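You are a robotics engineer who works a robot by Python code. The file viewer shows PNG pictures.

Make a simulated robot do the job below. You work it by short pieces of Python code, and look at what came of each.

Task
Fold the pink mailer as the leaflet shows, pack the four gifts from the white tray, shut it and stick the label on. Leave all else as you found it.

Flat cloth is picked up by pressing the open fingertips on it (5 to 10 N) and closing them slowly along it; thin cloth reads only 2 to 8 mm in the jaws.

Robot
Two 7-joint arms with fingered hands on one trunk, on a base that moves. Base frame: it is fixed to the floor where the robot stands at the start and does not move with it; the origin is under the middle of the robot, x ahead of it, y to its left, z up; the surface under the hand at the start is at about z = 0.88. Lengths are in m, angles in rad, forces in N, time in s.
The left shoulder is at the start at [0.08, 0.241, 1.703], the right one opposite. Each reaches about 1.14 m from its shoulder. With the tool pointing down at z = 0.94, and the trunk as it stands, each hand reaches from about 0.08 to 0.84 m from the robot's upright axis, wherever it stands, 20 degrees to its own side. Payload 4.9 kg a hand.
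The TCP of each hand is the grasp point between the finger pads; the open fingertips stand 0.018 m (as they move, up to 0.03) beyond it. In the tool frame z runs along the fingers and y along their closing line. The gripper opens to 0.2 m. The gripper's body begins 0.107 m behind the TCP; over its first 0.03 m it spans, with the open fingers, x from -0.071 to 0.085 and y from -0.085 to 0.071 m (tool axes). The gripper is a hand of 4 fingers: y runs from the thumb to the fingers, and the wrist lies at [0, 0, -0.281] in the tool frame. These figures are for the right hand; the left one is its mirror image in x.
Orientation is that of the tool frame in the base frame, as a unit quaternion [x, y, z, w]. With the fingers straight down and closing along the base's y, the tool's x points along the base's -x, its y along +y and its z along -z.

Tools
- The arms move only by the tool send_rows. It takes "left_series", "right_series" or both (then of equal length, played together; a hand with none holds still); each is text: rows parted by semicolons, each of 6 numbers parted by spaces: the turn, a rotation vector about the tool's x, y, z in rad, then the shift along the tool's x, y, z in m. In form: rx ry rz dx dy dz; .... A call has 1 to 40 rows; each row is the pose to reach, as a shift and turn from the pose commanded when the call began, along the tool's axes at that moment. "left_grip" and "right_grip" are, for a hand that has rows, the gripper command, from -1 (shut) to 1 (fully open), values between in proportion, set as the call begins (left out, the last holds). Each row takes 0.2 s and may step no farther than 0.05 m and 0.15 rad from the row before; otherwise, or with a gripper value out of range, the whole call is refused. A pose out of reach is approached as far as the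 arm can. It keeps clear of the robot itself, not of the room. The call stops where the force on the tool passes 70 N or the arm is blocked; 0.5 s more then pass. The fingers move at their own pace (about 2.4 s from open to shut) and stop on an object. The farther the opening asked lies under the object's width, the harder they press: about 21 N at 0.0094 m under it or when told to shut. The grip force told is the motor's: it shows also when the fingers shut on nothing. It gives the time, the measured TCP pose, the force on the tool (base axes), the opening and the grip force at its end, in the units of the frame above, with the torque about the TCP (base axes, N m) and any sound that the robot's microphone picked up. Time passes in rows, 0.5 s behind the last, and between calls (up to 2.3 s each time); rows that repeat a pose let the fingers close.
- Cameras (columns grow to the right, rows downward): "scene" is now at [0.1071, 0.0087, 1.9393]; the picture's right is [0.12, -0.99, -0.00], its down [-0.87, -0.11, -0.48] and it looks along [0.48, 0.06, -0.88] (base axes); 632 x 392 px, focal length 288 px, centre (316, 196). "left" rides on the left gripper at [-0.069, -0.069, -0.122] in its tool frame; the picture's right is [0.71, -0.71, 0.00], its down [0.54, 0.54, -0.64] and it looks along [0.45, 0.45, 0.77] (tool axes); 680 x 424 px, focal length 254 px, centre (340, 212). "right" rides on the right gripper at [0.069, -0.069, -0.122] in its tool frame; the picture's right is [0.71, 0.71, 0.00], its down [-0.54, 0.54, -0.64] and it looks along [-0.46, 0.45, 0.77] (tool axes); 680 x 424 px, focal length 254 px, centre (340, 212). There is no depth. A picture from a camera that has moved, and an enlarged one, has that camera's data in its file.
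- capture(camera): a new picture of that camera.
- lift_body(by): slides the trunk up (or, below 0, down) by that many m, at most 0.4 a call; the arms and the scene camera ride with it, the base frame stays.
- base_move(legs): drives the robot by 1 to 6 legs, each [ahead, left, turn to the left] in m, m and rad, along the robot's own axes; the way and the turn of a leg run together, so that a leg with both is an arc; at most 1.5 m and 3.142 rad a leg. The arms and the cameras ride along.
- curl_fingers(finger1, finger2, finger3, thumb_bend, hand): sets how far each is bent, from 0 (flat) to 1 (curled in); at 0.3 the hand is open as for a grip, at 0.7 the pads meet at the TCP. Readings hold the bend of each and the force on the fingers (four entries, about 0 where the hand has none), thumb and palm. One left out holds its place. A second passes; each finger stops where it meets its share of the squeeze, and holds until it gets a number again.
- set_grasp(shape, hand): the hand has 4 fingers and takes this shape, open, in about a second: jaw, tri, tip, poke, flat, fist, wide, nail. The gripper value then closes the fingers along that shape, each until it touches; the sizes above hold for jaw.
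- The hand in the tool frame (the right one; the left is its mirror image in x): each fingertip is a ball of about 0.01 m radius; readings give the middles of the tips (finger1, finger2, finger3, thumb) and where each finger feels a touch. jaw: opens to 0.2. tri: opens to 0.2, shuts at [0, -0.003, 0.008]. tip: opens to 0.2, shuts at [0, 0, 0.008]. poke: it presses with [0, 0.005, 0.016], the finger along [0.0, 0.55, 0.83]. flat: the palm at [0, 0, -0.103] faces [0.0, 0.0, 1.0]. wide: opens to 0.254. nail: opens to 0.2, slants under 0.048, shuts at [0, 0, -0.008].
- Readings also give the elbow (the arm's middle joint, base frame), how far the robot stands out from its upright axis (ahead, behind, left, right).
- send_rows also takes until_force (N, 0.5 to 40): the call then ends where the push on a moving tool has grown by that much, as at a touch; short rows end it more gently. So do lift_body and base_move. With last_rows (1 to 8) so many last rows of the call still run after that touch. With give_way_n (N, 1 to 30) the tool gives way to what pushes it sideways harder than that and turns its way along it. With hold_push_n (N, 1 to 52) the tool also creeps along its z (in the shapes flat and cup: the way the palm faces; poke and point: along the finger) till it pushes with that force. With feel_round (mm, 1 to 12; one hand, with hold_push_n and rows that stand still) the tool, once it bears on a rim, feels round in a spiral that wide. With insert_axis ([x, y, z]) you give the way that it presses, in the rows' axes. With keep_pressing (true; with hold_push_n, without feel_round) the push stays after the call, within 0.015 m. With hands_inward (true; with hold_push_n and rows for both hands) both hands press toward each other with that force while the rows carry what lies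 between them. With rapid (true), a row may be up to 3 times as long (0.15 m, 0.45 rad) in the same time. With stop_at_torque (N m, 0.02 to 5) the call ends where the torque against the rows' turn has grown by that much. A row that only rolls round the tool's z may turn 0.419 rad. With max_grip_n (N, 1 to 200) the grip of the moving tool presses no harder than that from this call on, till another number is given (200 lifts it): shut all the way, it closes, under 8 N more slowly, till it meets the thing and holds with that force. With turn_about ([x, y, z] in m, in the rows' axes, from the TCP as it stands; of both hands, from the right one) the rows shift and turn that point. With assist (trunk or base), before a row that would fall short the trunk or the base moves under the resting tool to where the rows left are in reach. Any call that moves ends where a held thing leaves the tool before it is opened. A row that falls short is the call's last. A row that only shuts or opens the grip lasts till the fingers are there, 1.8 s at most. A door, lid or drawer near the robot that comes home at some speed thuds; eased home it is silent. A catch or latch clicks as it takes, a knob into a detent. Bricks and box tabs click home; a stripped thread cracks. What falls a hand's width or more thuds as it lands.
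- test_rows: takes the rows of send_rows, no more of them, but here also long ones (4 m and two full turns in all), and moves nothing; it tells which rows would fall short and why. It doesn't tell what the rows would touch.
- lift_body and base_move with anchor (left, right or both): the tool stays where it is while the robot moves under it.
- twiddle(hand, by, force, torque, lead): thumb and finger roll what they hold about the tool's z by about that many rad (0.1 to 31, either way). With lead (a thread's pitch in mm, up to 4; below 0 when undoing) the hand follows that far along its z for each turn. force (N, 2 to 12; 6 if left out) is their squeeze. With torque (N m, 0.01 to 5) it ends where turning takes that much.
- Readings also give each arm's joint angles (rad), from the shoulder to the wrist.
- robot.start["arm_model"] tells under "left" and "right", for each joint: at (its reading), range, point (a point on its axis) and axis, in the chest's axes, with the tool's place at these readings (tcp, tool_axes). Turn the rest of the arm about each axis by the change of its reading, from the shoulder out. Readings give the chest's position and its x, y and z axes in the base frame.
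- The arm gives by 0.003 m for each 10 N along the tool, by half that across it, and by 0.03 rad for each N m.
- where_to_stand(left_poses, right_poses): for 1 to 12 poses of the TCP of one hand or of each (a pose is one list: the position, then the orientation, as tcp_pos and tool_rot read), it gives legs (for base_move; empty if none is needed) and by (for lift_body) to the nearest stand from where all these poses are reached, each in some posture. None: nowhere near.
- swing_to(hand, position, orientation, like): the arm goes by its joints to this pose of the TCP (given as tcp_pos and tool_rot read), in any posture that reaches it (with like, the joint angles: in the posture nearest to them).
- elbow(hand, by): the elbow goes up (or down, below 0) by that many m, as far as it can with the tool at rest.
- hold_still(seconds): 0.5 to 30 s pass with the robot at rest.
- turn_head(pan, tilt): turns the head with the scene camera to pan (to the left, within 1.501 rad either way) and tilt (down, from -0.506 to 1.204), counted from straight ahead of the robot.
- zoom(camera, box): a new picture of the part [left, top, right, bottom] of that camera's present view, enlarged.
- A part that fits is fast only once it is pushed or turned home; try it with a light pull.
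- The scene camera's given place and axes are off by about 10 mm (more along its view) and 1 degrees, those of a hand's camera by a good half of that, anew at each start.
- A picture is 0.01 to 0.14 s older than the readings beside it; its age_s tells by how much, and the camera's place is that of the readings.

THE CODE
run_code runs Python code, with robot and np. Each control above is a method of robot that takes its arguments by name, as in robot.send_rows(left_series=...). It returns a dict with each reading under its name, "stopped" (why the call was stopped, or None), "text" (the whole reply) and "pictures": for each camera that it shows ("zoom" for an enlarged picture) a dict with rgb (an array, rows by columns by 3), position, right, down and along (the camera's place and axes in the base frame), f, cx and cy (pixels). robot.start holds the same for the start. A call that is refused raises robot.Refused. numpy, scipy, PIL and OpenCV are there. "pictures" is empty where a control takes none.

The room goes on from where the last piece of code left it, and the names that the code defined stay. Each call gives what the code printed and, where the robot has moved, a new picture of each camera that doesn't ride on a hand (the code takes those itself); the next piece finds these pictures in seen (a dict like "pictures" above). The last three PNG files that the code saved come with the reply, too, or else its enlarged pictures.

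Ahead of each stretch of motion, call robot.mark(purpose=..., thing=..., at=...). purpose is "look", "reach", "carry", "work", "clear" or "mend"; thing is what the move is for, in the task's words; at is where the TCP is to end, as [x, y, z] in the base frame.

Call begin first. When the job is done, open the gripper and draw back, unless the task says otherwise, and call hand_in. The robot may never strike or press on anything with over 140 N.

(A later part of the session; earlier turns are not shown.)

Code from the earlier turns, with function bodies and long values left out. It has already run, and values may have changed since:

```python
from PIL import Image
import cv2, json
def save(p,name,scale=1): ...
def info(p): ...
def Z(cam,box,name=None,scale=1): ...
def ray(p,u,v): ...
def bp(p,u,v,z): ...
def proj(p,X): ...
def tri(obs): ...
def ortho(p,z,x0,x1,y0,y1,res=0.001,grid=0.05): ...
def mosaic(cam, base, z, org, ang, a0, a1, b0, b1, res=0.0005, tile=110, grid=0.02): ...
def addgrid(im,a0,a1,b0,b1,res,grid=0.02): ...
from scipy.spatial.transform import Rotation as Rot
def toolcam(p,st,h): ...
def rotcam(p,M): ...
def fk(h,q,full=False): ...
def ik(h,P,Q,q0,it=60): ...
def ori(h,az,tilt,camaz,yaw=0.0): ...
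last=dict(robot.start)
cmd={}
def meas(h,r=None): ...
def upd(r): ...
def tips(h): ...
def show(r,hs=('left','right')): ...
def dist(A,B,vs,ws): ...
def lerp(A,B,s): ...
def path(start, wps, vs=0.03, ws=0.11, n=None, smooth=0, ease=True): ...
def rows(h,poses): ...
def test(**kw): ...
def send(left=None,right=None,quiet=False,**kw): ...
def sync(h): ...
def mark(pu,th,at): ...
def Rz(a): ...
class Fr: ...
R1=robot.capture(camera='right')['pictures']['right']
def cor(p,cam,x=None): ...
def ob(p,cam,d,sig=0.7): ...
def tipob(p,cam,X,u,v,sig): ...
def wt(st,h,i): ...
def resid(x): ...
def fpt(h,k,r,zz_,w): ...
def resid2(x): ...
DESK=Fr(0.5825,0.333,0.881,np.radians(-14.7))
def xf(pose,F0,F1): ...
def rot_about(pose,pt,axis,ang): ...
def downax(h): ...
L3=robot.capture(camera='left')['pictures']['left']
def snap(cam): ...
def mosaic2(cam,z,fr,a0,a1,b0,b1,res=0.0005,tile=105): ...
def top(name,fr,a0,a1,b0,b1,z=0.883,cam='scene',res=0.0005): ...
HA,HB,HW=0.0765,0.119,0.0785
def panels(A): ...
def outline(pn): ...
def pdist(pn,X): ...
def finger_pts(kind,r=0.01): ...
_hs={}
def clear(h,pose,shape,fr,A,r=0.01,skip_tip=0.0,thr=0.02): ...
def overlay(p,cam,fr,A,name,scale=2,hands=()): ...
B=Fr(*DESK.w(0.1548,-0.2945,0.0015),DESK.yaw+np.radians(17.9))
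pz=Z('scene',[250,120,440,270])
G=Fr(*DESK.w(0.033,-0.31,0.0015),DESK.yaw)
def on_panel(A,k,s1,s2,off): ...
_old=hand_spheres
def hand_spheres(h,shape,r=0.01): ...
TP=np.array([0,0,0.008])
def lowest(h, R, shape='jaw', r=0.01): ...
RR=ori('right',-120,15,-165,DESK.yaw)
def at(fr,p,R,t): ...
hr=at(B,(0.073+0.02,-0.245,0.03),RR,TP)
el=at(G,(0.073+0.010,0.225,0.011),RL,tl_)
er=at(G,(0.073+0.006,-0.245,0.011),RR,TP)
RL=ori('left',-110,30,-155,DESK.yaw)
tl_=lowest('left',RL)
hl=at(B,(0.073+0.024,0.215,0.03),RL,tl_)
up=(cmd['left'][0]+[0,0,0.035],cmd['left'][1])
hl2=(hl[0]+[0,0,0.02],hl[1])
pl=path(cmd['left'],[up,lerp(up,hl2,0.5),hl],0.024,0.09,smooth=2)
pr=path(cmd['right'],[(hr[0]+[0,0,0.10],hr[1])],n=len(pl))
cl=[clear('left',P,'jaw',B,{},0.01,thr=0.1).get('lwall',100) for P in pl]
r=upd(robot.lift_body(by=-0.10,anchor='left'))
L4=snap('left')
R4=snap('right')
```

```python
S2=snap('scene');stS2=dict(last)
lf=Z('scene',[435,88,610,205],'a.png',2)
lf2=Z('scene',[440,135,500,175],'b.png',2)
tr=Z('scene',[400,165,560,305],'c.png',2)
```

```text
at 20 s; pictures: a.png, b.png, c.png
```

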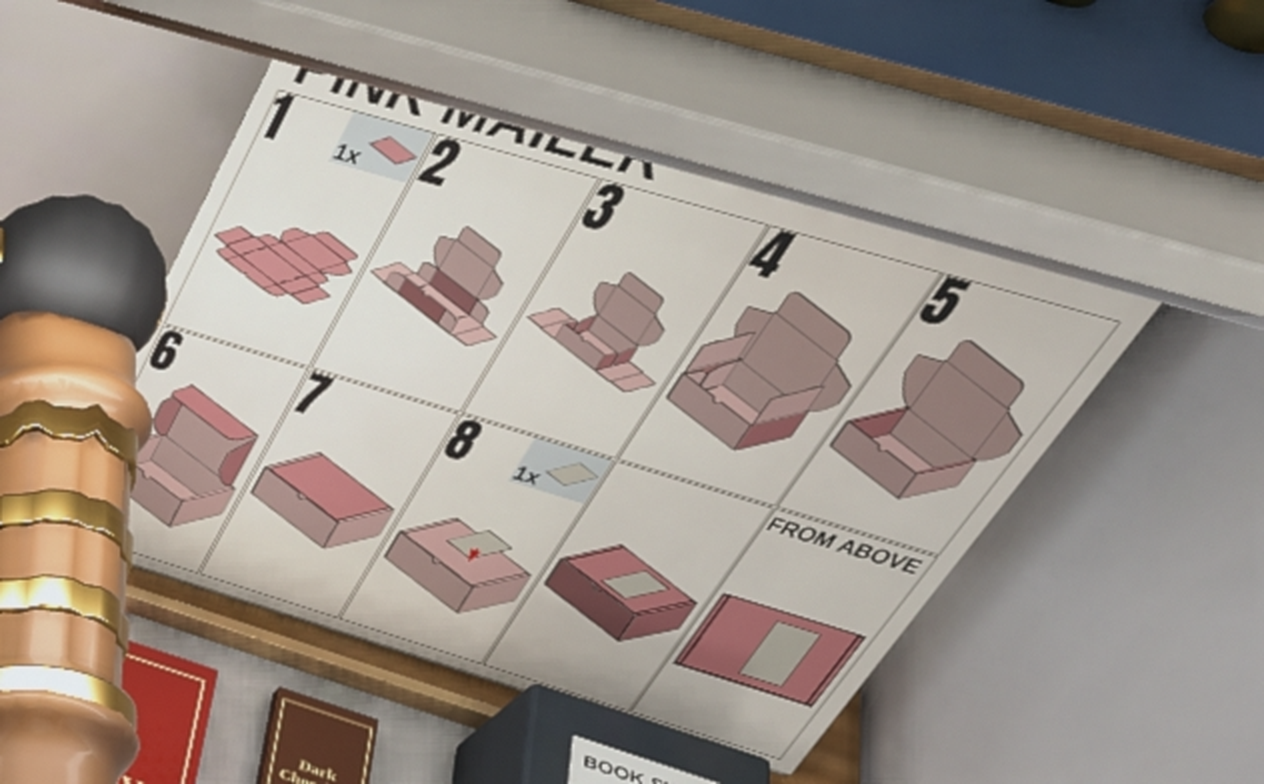

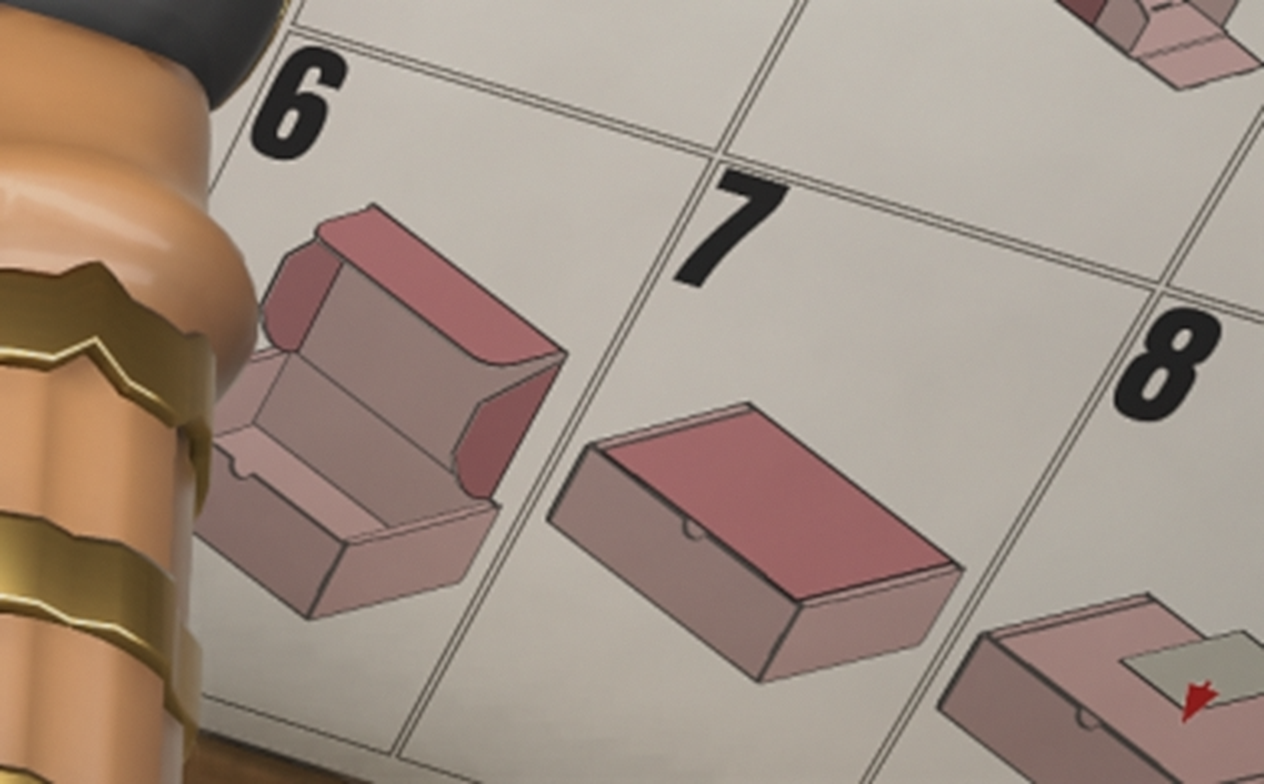

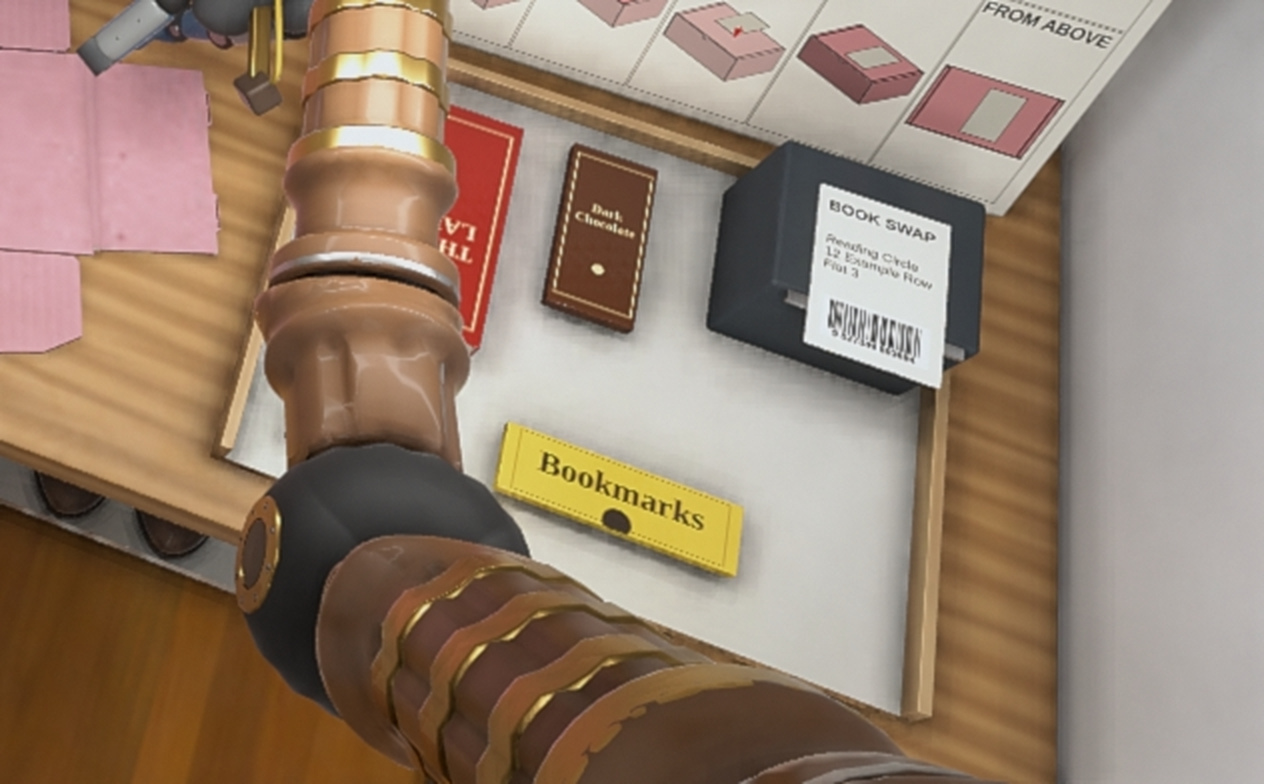

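```python
tl_=np.array(last['left_fingertips'][0]);tr_=np.array(last['right_fingertips'][3])
RL=cmd['left'][1];RR=cmd['right'][1]
dl=at(B,(0.090,0.217,0.0115),RL,tl_);dr=at(B,(0.088,-0.245,0.0115),RR,tr_)
mark('reach','pink mailer',dr[0])
r=send(left=path(cmd['left'],[dl],n=3),right=path(cmd['right'],[dr],n=3),quiet=True)
def frl(F0,F1,s):return Fr(*(F0.o+(F1.o-F0.o)*s),F0.yaw+(F1.yaw-F0.yaw)*s)
pl=[dl,dl,at(B,(0.085,0.217,0.0115),RL,tl_),at(B,(0.0805,0.217,0.0115),RL,tl_)]
pr=[dr,dr,at(B,(0.083,-0.245,0.0115),RR,tr_),at(B,(0.079,-0.245,0.0115),RR,tr_)]
w=np.r_[0.3,0.6,np.ones(16),0.5];ss=np.cumsum(w)/w.sum()
for s_ in ss:
    f=frl(B,G,s_);pl.append(at(f,(0.0805,0.217,0.0115),RL,tl_));pr.append(at(f,(0.079,-0.245,0.0115),RR,tr_))
mark('work','pink mailer',pr[-1][0])
r=send(left=pl,right=pr,hold_push_n=4)
print(G.l(tips('left')).round(4),G.l(tips('right')).round(4))
top('a.png',DESK,-0.2,0.46,-0.66,0.02)
```

```text
t 25.9 stopped: None
  | left joints allow a turn about the tool's z of: [2.793, -3.316]
  | right joints allow a turn about the tool's z of: [3.84, -2.094]
  left tcp [0.6782, 0.223, 0.9009] F [3.1, 2.3, 9.3] M [0.06, -0.07, -0.02] w 0.0 ff [0.0, 0.0, 0.0, 0.1, 0.0, 0.1] q [-0.176, 0.171, -0.093, 1.442, -0.478, -1.436, -0.312] elb [0.1936, 0.2156, 1.1706] dcmd [0. 0. 0.]
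  right tcp [0.5798, -0.2112, 0.8914] F [14.3, -2.1, 34.6] M [0.17, -0.04, -0.09] w 0.0 ff [0.0, 0.0, 0.1, 0.0, 36.8, 0.1] q [-0.063, -0.035, 0.11, 1.721, 0.202, -1.487, -0.833] elb [0.1069, -0.2434, 1.1549] dcmd [0. 0. 0.]
[[0.0865 0.2246 0.0063]
 [0.0974 0.2307 0.0099]
 [0.0917 0.2406 0.0155]
 [0.0799 0.2342 0.0115]] [[ 0.0669 -0.2086  0.0451]
 [ 0.1129 -0.1979  0.0559]
 [ 0.1253 -0.2438  0.047 ]
 [ 0.1052 -0.2109  0.0087]]
at 26 s; pictures: scene, a.png
```

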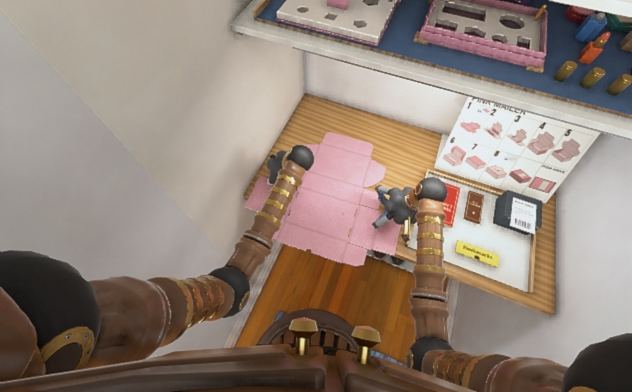

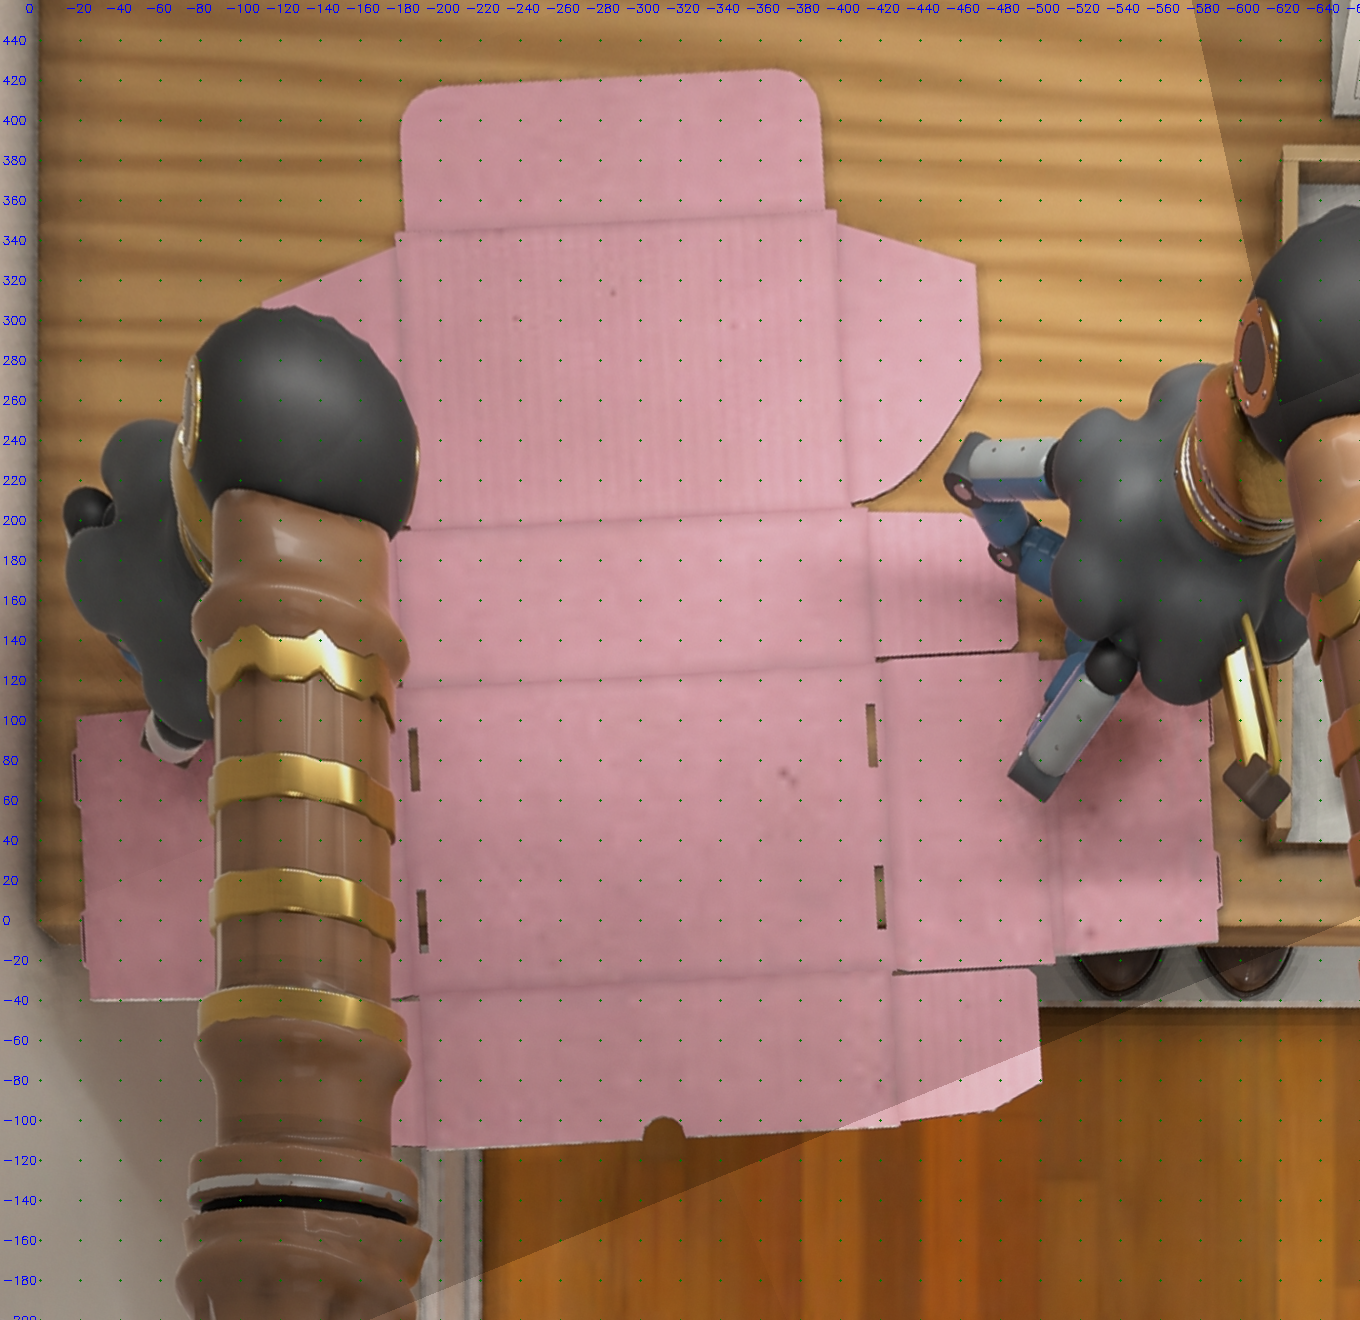

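```python
print([l for l in r['text'].split('\n') if 'touch' in l or 'fingertips' in l])
P0=cmd['right'];P1=(P0[0]+DESK.R@np.array([-0.028,0,0]),P0[1])
mark('work','pink mailer',P1[0])
r=send(right=[P0]*3+path(P0,[P1],0.007),hold_push_n=4,insert_axis=downax('right'))
show(r,['left'])
print(DESK.l(tips('right')).round(4))
top('a.png',DESK,-0.16,0.44,-0.66,0.02)
```

```text
['left_fingertips: [[-0.009, 0.0001, 0.0088], [0.001, 0.0083, 0.0104], [0.0102, -0.0004, 0.0092], [-0.0005, -0.0093, 0.0076]]', 'right_fingertips: [[0.0346, -0.0001, -0.0381], [0.0001, 0.0339, -0.0392], [-0.0336, -0.0008, -0.0395], [0.0008, 0.0064, 0.002]]', 'right_touch: [-, -, -, [0.0065, 0.0013, 0.0074]]']
t 28.2 stopped: None
  | right joints allow a turn about the tool's z of: [3.84, -2.269]
  right tcp [0.5441, -0.2037, 0.9076] F [-0.4, -1.6, 4.9] M [-0.05, 0.02, 0.0] w 0.0 ff [0.0, 0.1, 0.1, 0.1, 3.7, 0.1] q [-0.073, -0.101, 0.096, 1.834, 0.192, -1.548, -0.799] elb [0.0742, -0.2449, 1.1553] dcmd [0. 0. 0.]
t 28.2 stopped: None
  | right joints allow a turn about the tool's z of: [3.84, -2.269]
  left tcp [0.6778, 0.2226, 0.9009] F [2.6, 2.0, 9.1] M [0.03, -0.01, 0.03] w 0.0 ff [0.0, 0.0, 0.0, 0.0, 0.0, 0.1] q [-0.176, 0.171, -0.093, 1.443, -0.48, -1.438, -0.314] elb [0.1925, 0.2196, 1.1732] dcmd [-0.4 -0.4  0. ]
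[[ 0.0641 -0.5201  0.0633]
 [ 0.1103 -0.5091  0.0732]
 [ 0.1226 -0.5551  0.0646]
 [ 0.0954 -0.5354  0.0103]]
at 28 s; pictures: scene, a.png
```

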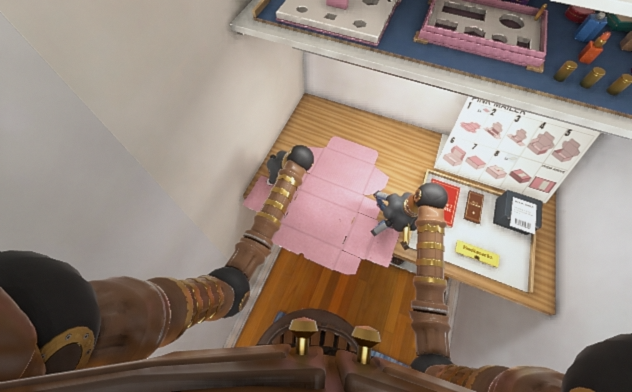

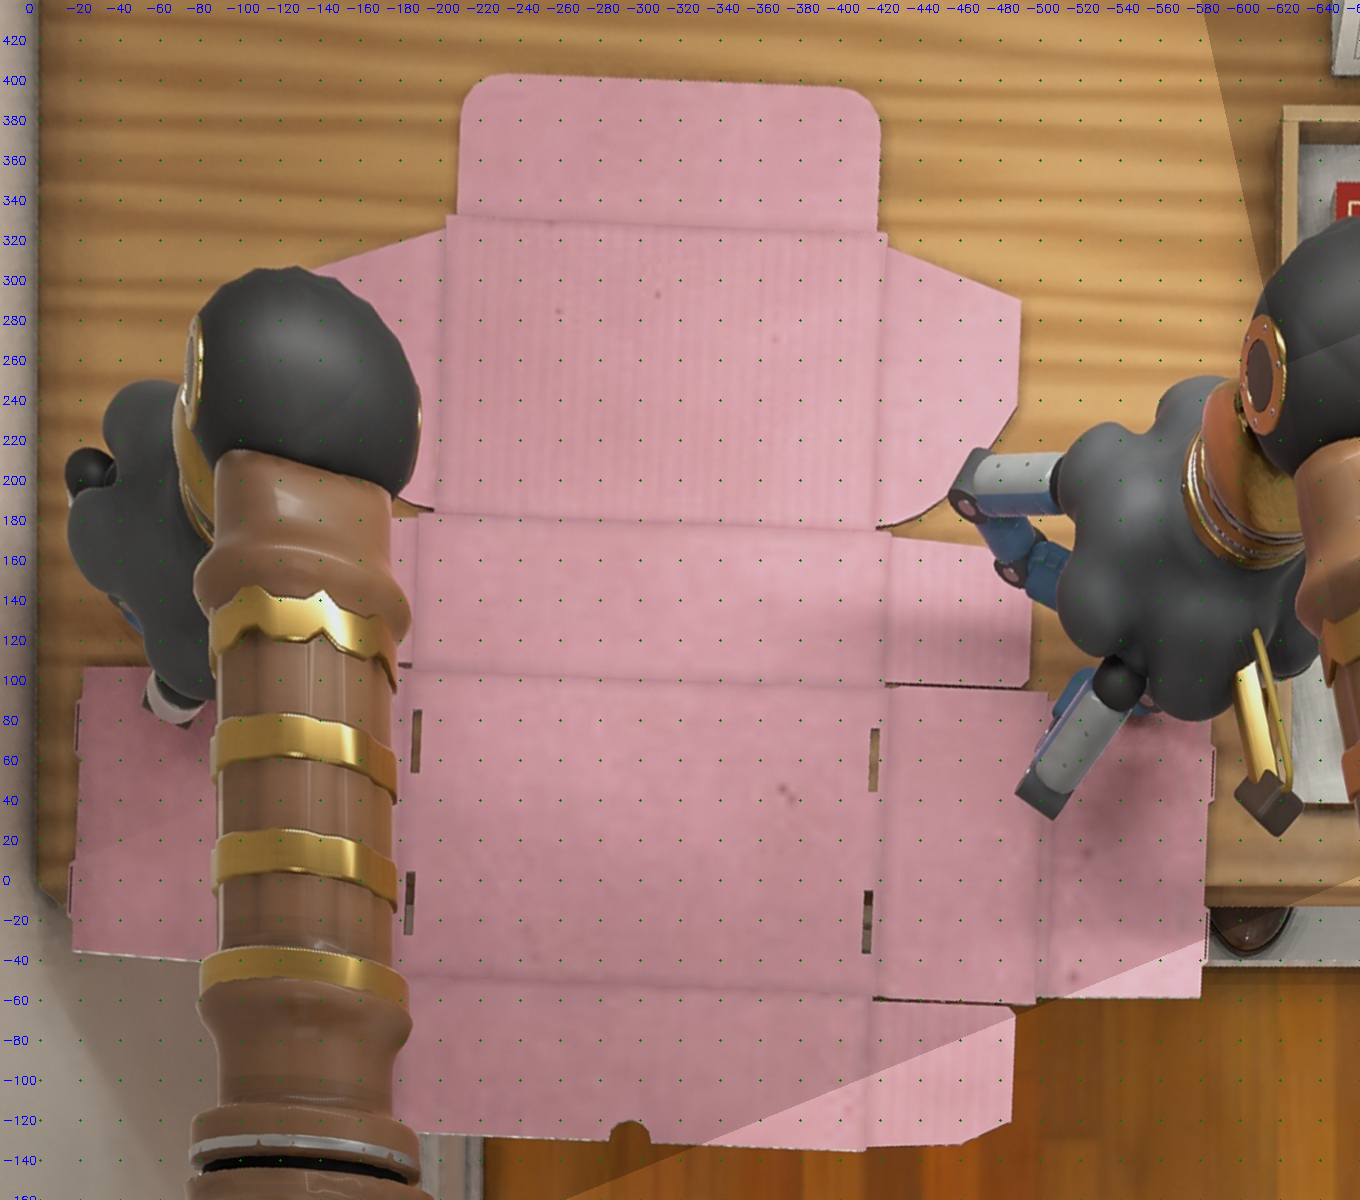

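```python
B=Fr(*DESK.w(0.0243,-0.301,0.0015),DESK.yaw+np.radians(-2.35))
def T3(*o):
    X,e=tri([(cor(p,c),u/2,v/2) for p,c,u,v in o]);return DESK.l(X).round(4),np.round(e,4)
print('tray BL top',T3((R4,'right',292,479),(R1,'right',297,308)))
print('book BL top',T3((R4,'right',111,399),(R1,'right',294,252)))
print('book BL bottom',DESK.l(bp(cor(R4,'right'),138/2,352/2,0.885)).round(4))
print('leaflet BL',DESK.l(bp(cor(R1,'right'),245/2,286/2,0.881)).round(4),DESK.l(bp(cor(R1,'right'),107/2,393/2,0.881)).round(4))
print('leaflet 6',T3((R1,'right',25,397),(lf2,'scene',297,100)))
print('leaflet box corner',T3((R1,'right',162,317),(R4,'right',166,676)))
R5=snap('right');save(R5,'a.png',2);L5=snap('left');save(L5,'b.png',2)
```

```text
tray BL top (array([ 0.3676, -0.6176,  0.0252]), array([0.0001, 0.0001]))
book BL top (array([ 0.3279, -0.6424,  0.031 ]), array([0.0005, 0.0005]))
book BL bottom [ 0.3377 -0.6516  0.004 ]
leaflet BL [ 0.408  -0.6464  0.    ] [ 0.5992 -0.6487  0.    ]
leaflet 6 (array([ 0.4643, -0.6624,  0.1127]), array([0.0002, 0.0002]))
leaflet box corner (array([ 0.4113, -0.6532,  0.0638]), array([0.0045, 0.0045]))
at 28 s; pictures: a.png, b.png
```

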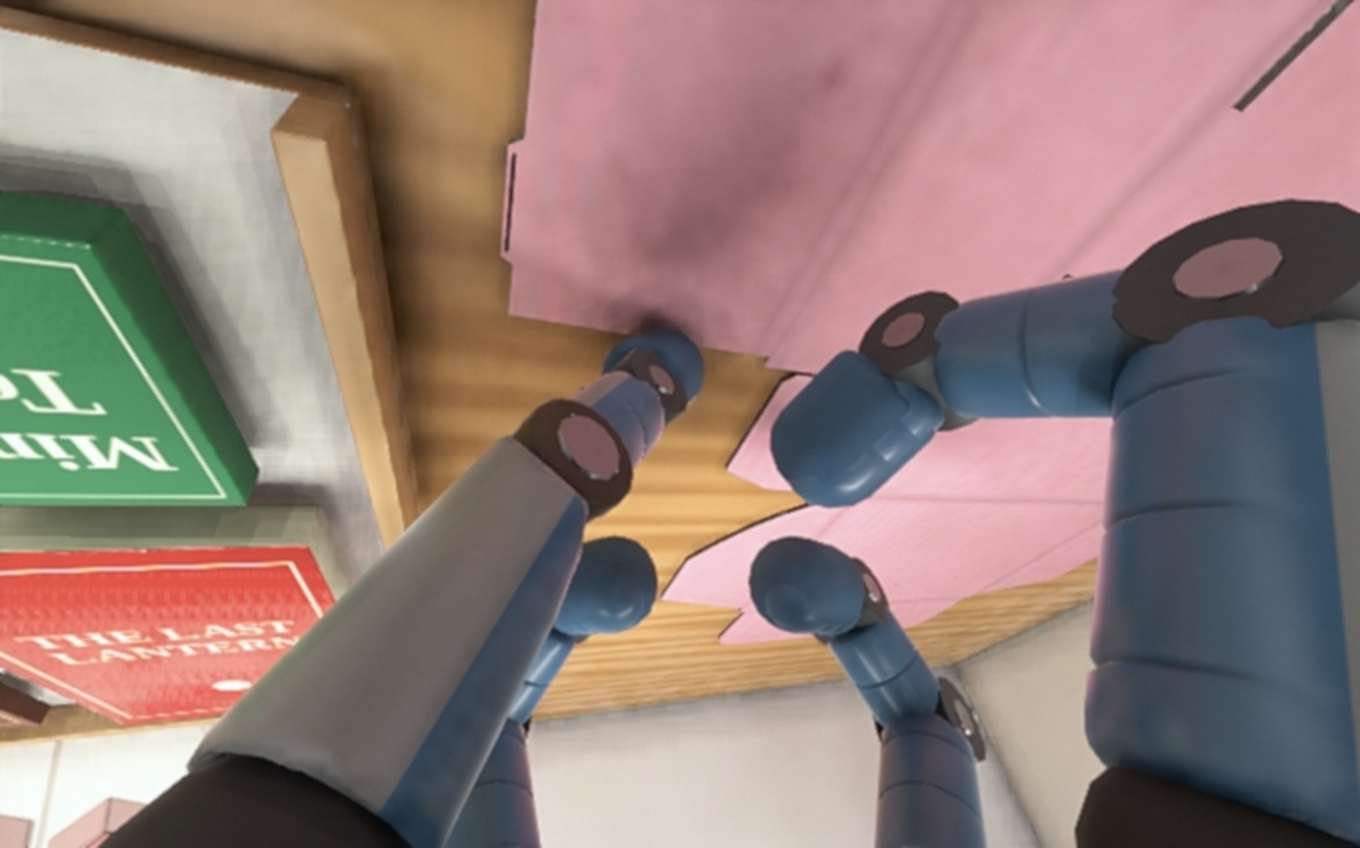

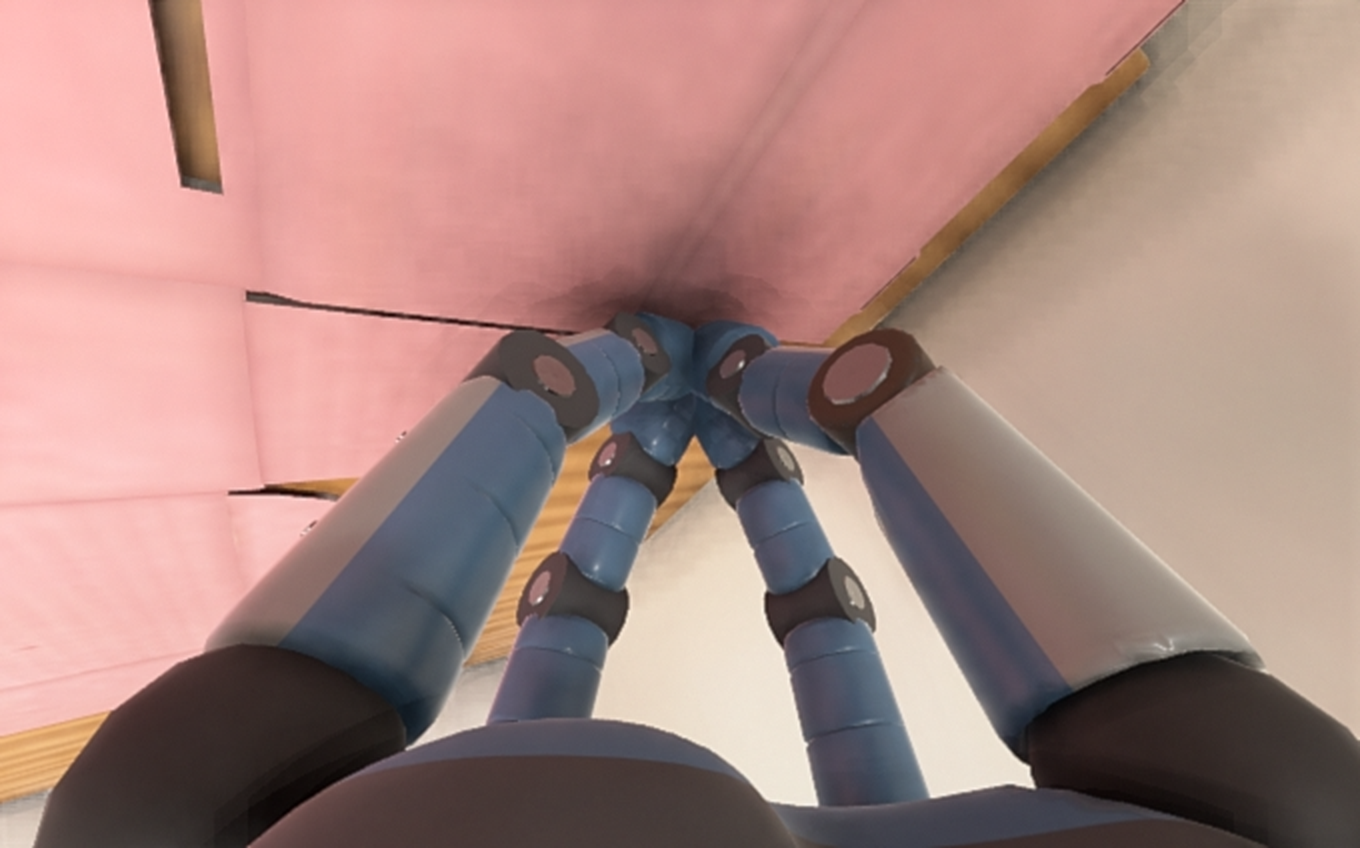

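```python
import copy
EDGE=DESK.w(-0.002,0,0)
def tilted(fr,phi):
    f=copy.deepcopy(fr);M=Rot.from_rotvec(-DESK.R[:,1]*np.radians(phi)).as_matrix()
    f.o=EDGE+M@(fr.o-EDGE);f.R=M@fr.R;return f
def toR(fr,p,R,t=TP):return fr.w(np.array(p,float))-R@t,R
for phi in(25,35,45):
  f=tilted(B,phi)
  for shape,off,rolls in(('poke',-.014,range(0,360,30)),('jaw',-.021,(0,45,90,135,180))):
    best=[]
    for az in range(-105,-19,10):
      for tl in(55,65,75,85):
        for ca in rolls:
            A={};p=on_panel(A,'B',0.058,-0.098,off)
            c=clear('right',toR(f,p,ori('right',az,tl,az+ca,DESK.yaw)),shape,f,A,skip_tip=0.02,thr=0.05)
            c.pop('B',0)
            best.append((min(list(c.values())+[15]),az,tl,ca,{k:v for k,v in c.items() if v<15}))
    best.sort(key=lambda x:-x[0]);print(phi,shape,DESK.l(f.w(p)).round(3));[print('   ',b) for b in best[:4]]
```

```text
25 poke [ 0.146 -0.404  0.054]
    (4, -75, 65, 300, {'BR': 4, 'lid': 13, 'DR': 5})
    (0, -75, 75, 300, {'BR': 0, 'lid': 13, 'DR': 5, 'RI': 6})
    (-1, -85, 65, 300, {'BR': -1, 'DR': 6, 'RI': 11})
    (-2, -95, 75, 300, {'BR': 5, 'DR': 10, 'RI': -2})
25 jaw [ 0.149 -0.404  0.048]
    (-9, -105, 55, 45, {'BR': -7, 'lid': -2, 'DR': -9})
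    (-9, -105, 55, 135, {'BR': -7, 'lid': -2, 'DR': -9})
    (-9, -105, 65, 45, {'BR': -9, 'lid': -1, 'DR': 1, 'RO': 14, 'RI': 14, 'desk': 14})
    (-9, -105, 65, 135, {'BR': -9, 'lid': -1, 'DR': 1, 'RO': 14, 'RI': 14, 'desk': 14})
35 poke [ 0.134 -0.404  0.079]
    (4, -85, 65, 30, {'BR': 4, 'lid': 6, 'DR': 6})
    (3, -95, 75, 300, {'BR': 3, 'DR': 5, 'RI': 13})
    (1, -95, 65, 30, {'BR': 1, 'lid': 6, 'DR': 4})
    (-1, -85, 65, 300, {'BR': -1, 'lid': 11, 'DR': 7})
35 jaw [ 0.138 -0.404  0.073]
    (-6, -105, 65, 45, {'BR': -6, 'lid': -6, 'DR': -3})
    (-6, -105, 65, 135, {'BR': -6, 'lid': -6, 'DR': -3})
    (-6, -25, 85, 90, {'BR': -1, 'lid': 3, 'DR': -6})
    (-7, -45, 85, 90, {'BR': -7, 'lid': 3, 'DR': -4})
45 poke [ 0.118 -0.404  0.101]
    (3, -25, 85, 150, {'BR': 6, 'lid': 3, 'DR': 3, 'desk': 6})
    (2, -35, 85, 150, {'BR': 3, 'lid': 2, 'DR': 2, 'desk': 6})
    (1, -95, 65, 330, {'BR': 2, 'DR': 2, 'RI': 1})
    (1, -95, 75, 60, {'BR': 1, 'lid': 5, 'DR': 4})
45 jaw [ 0.123 -0.404  0.096]
    (3, -25, 85, 90, {'BR': 3, 'lid': 5, 'DR': 3})
    (3, -25, 85, 180, {'BR': 3, 'lid': 5, 'DR': 3})
    (2, -25, 85, 45, {'BR': 10, 'lid': 2, 'DR': 3})
    (2, -25, 85, 135, {'BR': 10, 'lid': 2, 'DR': 3})
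at 28 s; pictures: none, as the robot has not moved
```

```python
def mn(c,skip=()):return min([v for k,v in c.items() if k not in skip]+[30])
res=[]
for az in range(-95,-34,10):
  for tl in(55,62,69,76):
    for ca in (150,165,180,285,300,315,330):
        R=ori('right',az,tl,az+ca,DESK.yaw);sc=[]
        for phi,A in((30,{}),(30,{'B':-10,'lid':-10}),(0,{'B':55}),(0,{'B':55,'lid':-15}),(0,{'B':75})):
            f=tilted(B,phi);p=on_panel(A,'B',0.06,-0.120,-0.013)
            sc.append(mn(clear('right',toR(f,p,R),'poke',f,A,skip_tip=0.025,thr=0.05),('B',)))
        res.append((min(sc),sum(sc),az,tl,ca,sc))
res.sort(reverse=True)
for x in res[:12]:print(x)
for th in(90,105,120,130):
    res=[]
    for az in range(-85,-24,10):
      for tl in(45,55,65,75):
        for ca in (285,300,315,330):
            R=ori('right',az,tl,az+ca,DESK.yaw);A={'B':th};p=on_panel(A,'B',0.06,-0.115,-0.013)
            res.append((mn(clear('right',toR(B,p,R),'poke',B,A,skip_tip=0.025,thr=0.05),('B',)),az,tl,ca))
    res.sort(reverse=True);print(th,res[:10])
```

```text
(-7, -15, -85, 62, 300, [-1, -2, -7, 0, -5])
(-8, -24, -95, 76, 300, [4, -6, -7, -7, -8])
(-9, -11, -85, 69, 300, [4, -1, -9, -3, -2])
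(-9, -34, -85, 55, 300, [-8, -9, -5, -4, -8])
(-9, -36, -95, 69, 330, [-9, -9, -7, -7, -4])
(-10, -16, -75, 62, 300, [3, -5, -10, -2, -2])
(-10, -16, -85, 62, 330, [-10, -6, 4, 4, -8])
(-10, -34, -85, 69, 330, [-5, -10, -5, -5, -9])
(-11, -18, -95, 62, 330, [-11, -9, 3, 2, -3])
(-11, -21, -95, 69, 300, [0, 2, -6, -6, -11])
(-11, -23, -75, 76, 300, [1, 0, -11, -10, -3])
(-11, -45, -75, 69, 330, [-9, -11, -7, -7, -11])
90 [(19, -25, 75, 300), (18, -25, 75, 285), (18, -25, 65, 300), (12, -25, 75, 315), (12, -35, 65, 300), (11, -25, 65, 315), (11, -35, 75, 300), (11, -35, 75, 285), (9, -25, 65, 285), (9, -35, 55, 300)]
105 [(23, -25, 65, 300), (22, -25, 75, 300), (22, -25, 75, 285), (22, -25, 55, 300), (19, -25, 65, 285), (18, -25, 65, 330), (18, -25, 65, 315), (18, -25, 55, 315), (18, -35, 75, 285), (16, -35, 65, 300)]
120 [(25, -25, 55, 300), (23, -25, 55, 285), (23, -25, 45, 315), (23, -25, 45, 300), (22, -25, 65, 300), (21, -25, 65, 285), (21, -25, 55, 315), (21, -25, 45, 330), (20, -25, 55, 330), (20, -35, 65, 300)]
130 [(25, -25, 45, 315), (25, -25, 45, 300), (24, -25, 45, 285), (23, -25, 55, 315), (23, -25, 55, 300), (23, -25, 45, 330), (22, -25, 55, 285), (21, -35, 45, 315), (20, -25, 65, 315), (20, -25, 55, 330)]
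at 28 s; pictures: none, as the robot has not moved
```

```python
def unload(h):
    # commanded pose estimated from the measured one and the load
    p,R=meas(h);Ff=np.array(last[h+'_force']);fl=R.T@Ff
    return p-R@(fl*np.array([.00015,.00015,.0003])),R
cmd['left']=unload('left');cmd['right']=unload('right')
RW=ori('right',-80,65,-80+300,DESK.yaw)
wr=toR(DESK,(0.165,-0.525,0.065),RW)
for phi in(0,15,30,40):print(phi,clear('right',wr,'poke',tilted(B,phi),{},thr=0.04))
RLv=ori('left',175,30,175,DESK.yaw);tlv=lowest('left',RLv)
wl=at(B,(-0.063,0.0,0.022),RLv,tlv)
upl=(cmd['left'][0]+[0,0,0.035],cmd['left'][1]);upr=(cmd['right'][0]+[0,0,0.045],cmd['right'][1])
pr=path(cmd['right'],[upr,wr],0.025,0.1,smooth=2)
ml=lerp(upl,wl,0.6);ml=(ml[0]+[0,0,0.012],ml[1])
pl=path(cmd['left'],[upl,ml,wl],0.022,0.1,smooth=2)
n=max(len(pl),len(pr));pr=path(cmd['right'],[upr,wr],0.025,0.1,n=n,smooth=2);pl=path(cmd['left'],[upl,ml,wl],0.022,0.1,n=n,smooth=2)
print([mn(clear('right',P,'poke',B,{})) for P in pr],[mn(clear('left',P,'jaw',B,{})) for P in pl])
test(left=pl,right=pr)
```

```text
0 {'tray': 19}
15 {'BR': 28, 'tray': 19}
30 {'BR': 33, 'DR': 40, 'tray': 19}
40 {'DR': 35, 'tray': 19}
[18, 30, 30, 30, 30, 30, 30, 30, 30, 30, 30, 30, 30, 30, 30, 19] [6, 18, 30, 30, 30, 30, 30, 30, 30, 30, 30, 30, 19, 15, 12, 10]
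every row is in reach
left fingertips at the last pose, as now bent (base frame): [[0.465, 0.047, 0.903], [0.476, 0.045, 0.909], [0.481, 0.056, 0.91], [0.469, 0.059, 0.904]]
right fingertips at the last pose, as now bent (base frame): [[0.572, -0.252, 0.974], [0.615, -0.247, 0.996], [0.637, -0.266, 0.958], [0.605, -0.216, 0.933]]
at 28 s; pictures: scene
```

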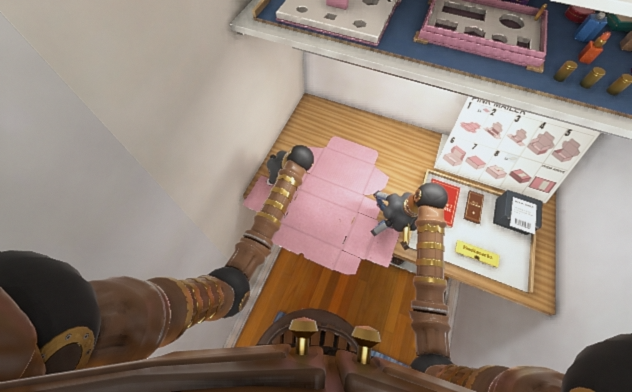

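```python
mark('reach','pink mailer',wl[0])
r=send(left=pl,right=pr);sync('left');sync('right')
print(B.l(tips('left')).round(4),DESK.l(tips('right')).round(4),DESK.l(r['right_elbow']).round(3))
L5=snap('left');overlay(L5,'left',B,{},'a.png');R5=snap('right');overlay(R5,'right',B,{},'b.png')
```

```text
t 32.1 stopped: None
  | left joints allow a turn about the tool's z of: [3.142, -1.396]
  | right joints allow a turn about the tool's z of: [4.712, -1.222]
  left tcp [0.4685, 0.0516, 0.913] F [-0.3, 0.9, 0.2] M [0.04, 0.0, 0.0] w 0.0 ff [0.1, 0.0, 0.0, 0.0, 0.0, 0.0] q [-0.284, -0.379, -0.148, 2.009, -0.094, -1.11, -0.702] elb [-0.0424, 0.2686, 1.1733] dcmd [-2.9 -1.8 -2. ]
  right tcp [0.6086, -0.2259, 0.9501] F [1.3, -1.1, -0.4] M [0.01, -0.01, 0.05] w 0.0 ff [0.1, 0.0, 0.0, 0.1, 0.0, 0.1] q [0.209, 0.279, 0.332, 1.119, 0.956, -1.866, -1.67] elb [0.2357, -0.2871, 1.1828] dcmd [ 0.3 -2.   0.7]
[[-0.0652 -0.0105  0.0189]
 [-0.0527 -0.0086  0.0244]
 [-0.0522  0.0043  0.026 ]
 [-0.065   0.0036  0.0204]] [[ 0.1393 -0.5701  0.093 ]
 [ 0.1793 -0.5542  0.1152]
 [ 0.2056 -0.5678  0.077 ]
 [ 0.166  -0.527   0.066 ]] [-0.178 -0.688  0.302]
at 32 s; pictures: scene, a.png, b.png
```

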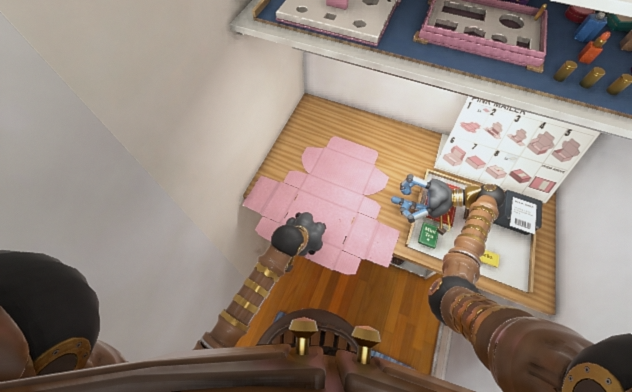

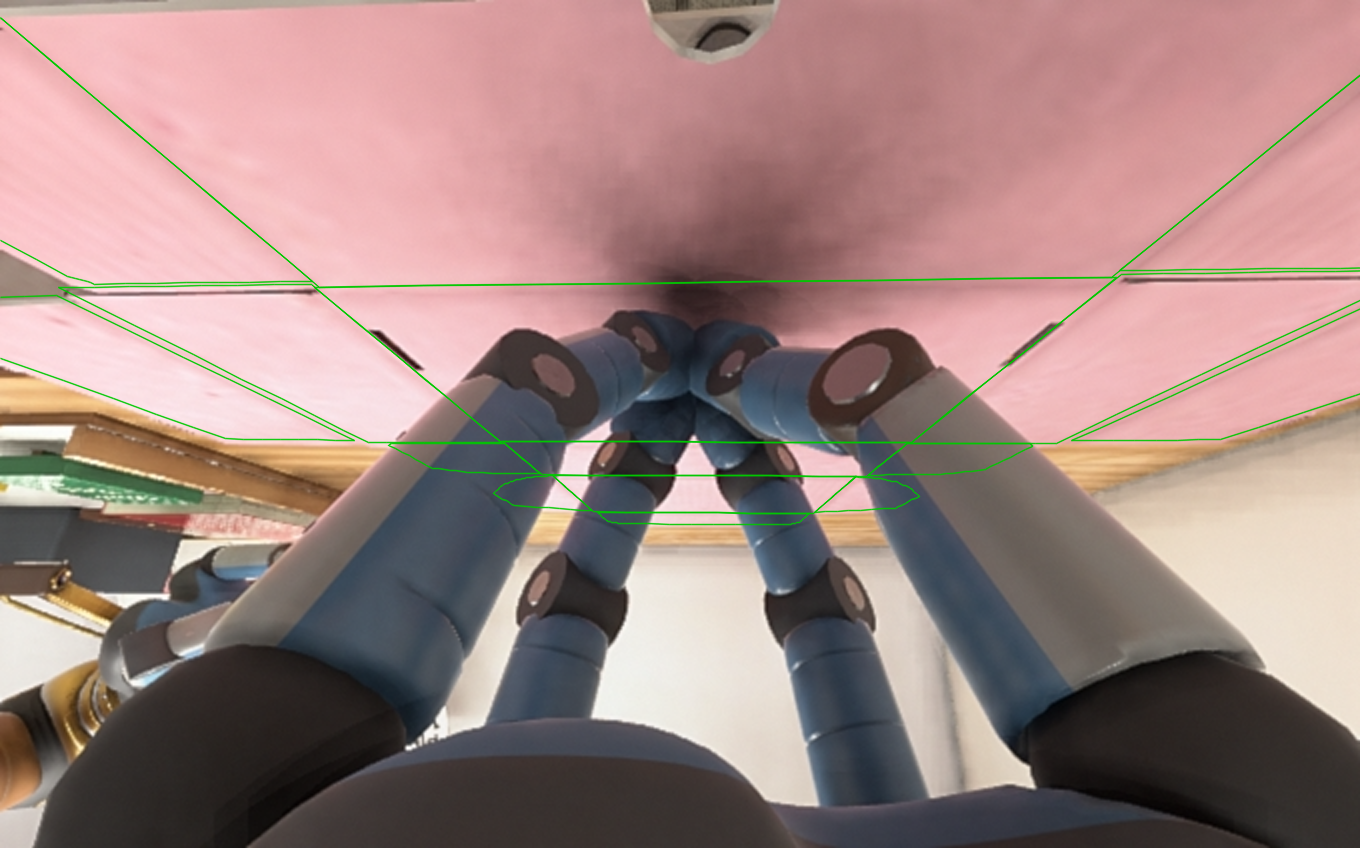

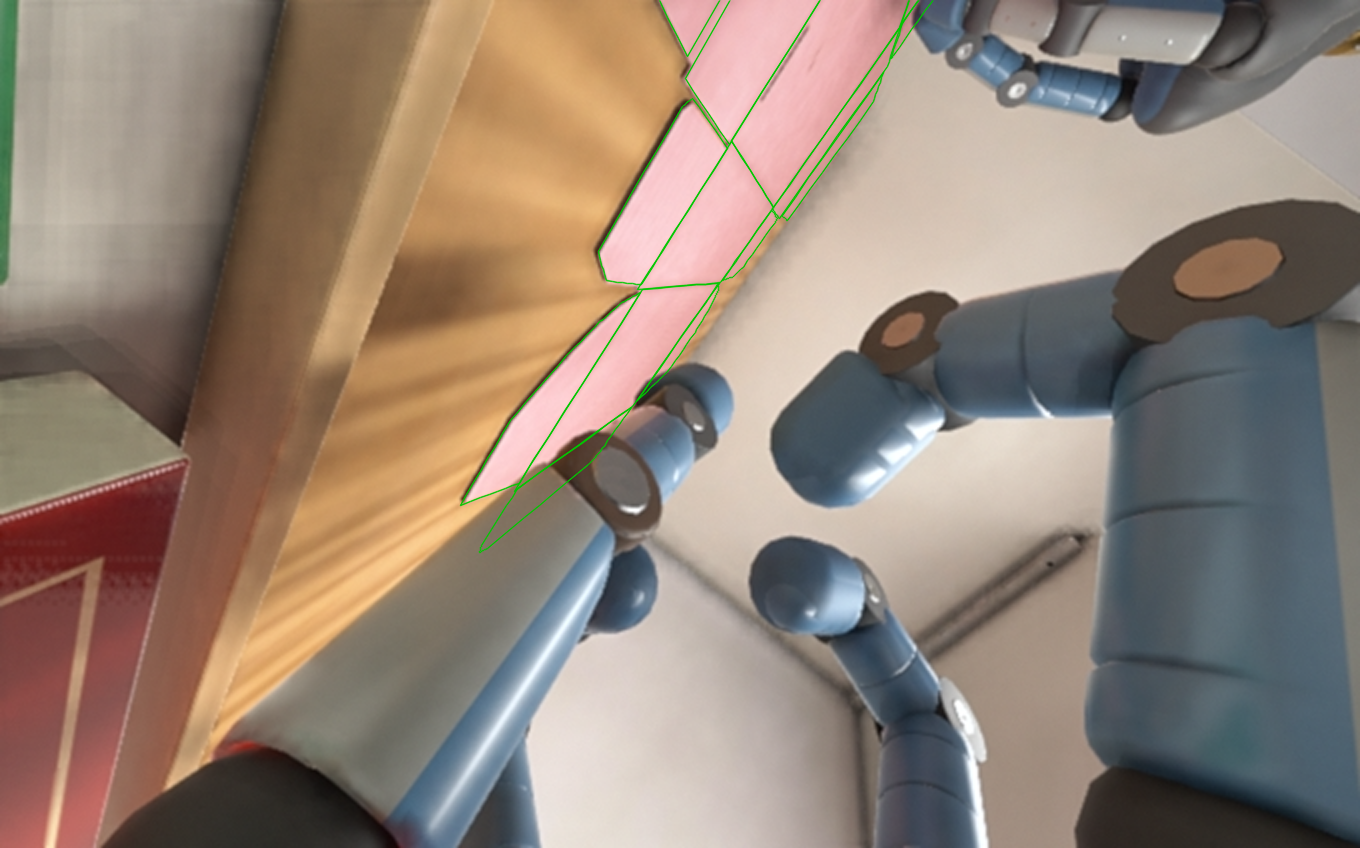

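```python
tlv=(np.array(last['left_fingertips'][0])+np.array(last['left_fingertips'][3]))/2
RLv=cmd['left'][1]
c0=at(B,(-0.063,-0.003,0.0105),RLv,tlv)
pl=path(cmd['left'],[c0],n=3)
for phi in(2,5,9,13,17,21,24,26):
    P=rot_about(c0,EDGE,-DESK.R[:,1],np.radians(phi));pl.append(P)
mark('work','pink mailer',pl[-1][0])
r=send(left=pl)
print(DESK.l(tips('left')).round(4),[l for l in r['text'].split('\n') if 'touch' in l])
f=tilted(B,26)
L5=snap('left');overlay(L5,'left',f,{},'a.png');R5=snap('right');overlay(R5,'right',f,{},'b.png')
pz=Z('scene',[235,120,450,285]);overlay(pz,'scene',f,{},'c.png')
```

```text
t 34.5 stopped: None
  | left joints allow a turn about the tool's z of: [3.84, -1.047]
  left tcp [0.4626, 0.055, 0.8878] F [-1.0, -0.1, 1.7] M [0.01, 0.01, -0.04] w 0.0 ff [0.1, 0.0, 0.1, 0.0, 0.1, 0.1] q [-0.206, -0.548, -0.176, 1.829, -0.286, -0.321, -0.602] elb [-0.1137, 0.2772, 1.2024] dcmd [-1.8  1.9  1.5]
[[-0.0425 -0.3071 -0.0047]
 [-0.0336 -0.3056  0.0057]
 [-0.0334 -0.2927  0.0076]
 [-0.0426 -0.293  -0.003 ]] []
at 35 s; pictures: scene, a.png, b.png, c.png
```

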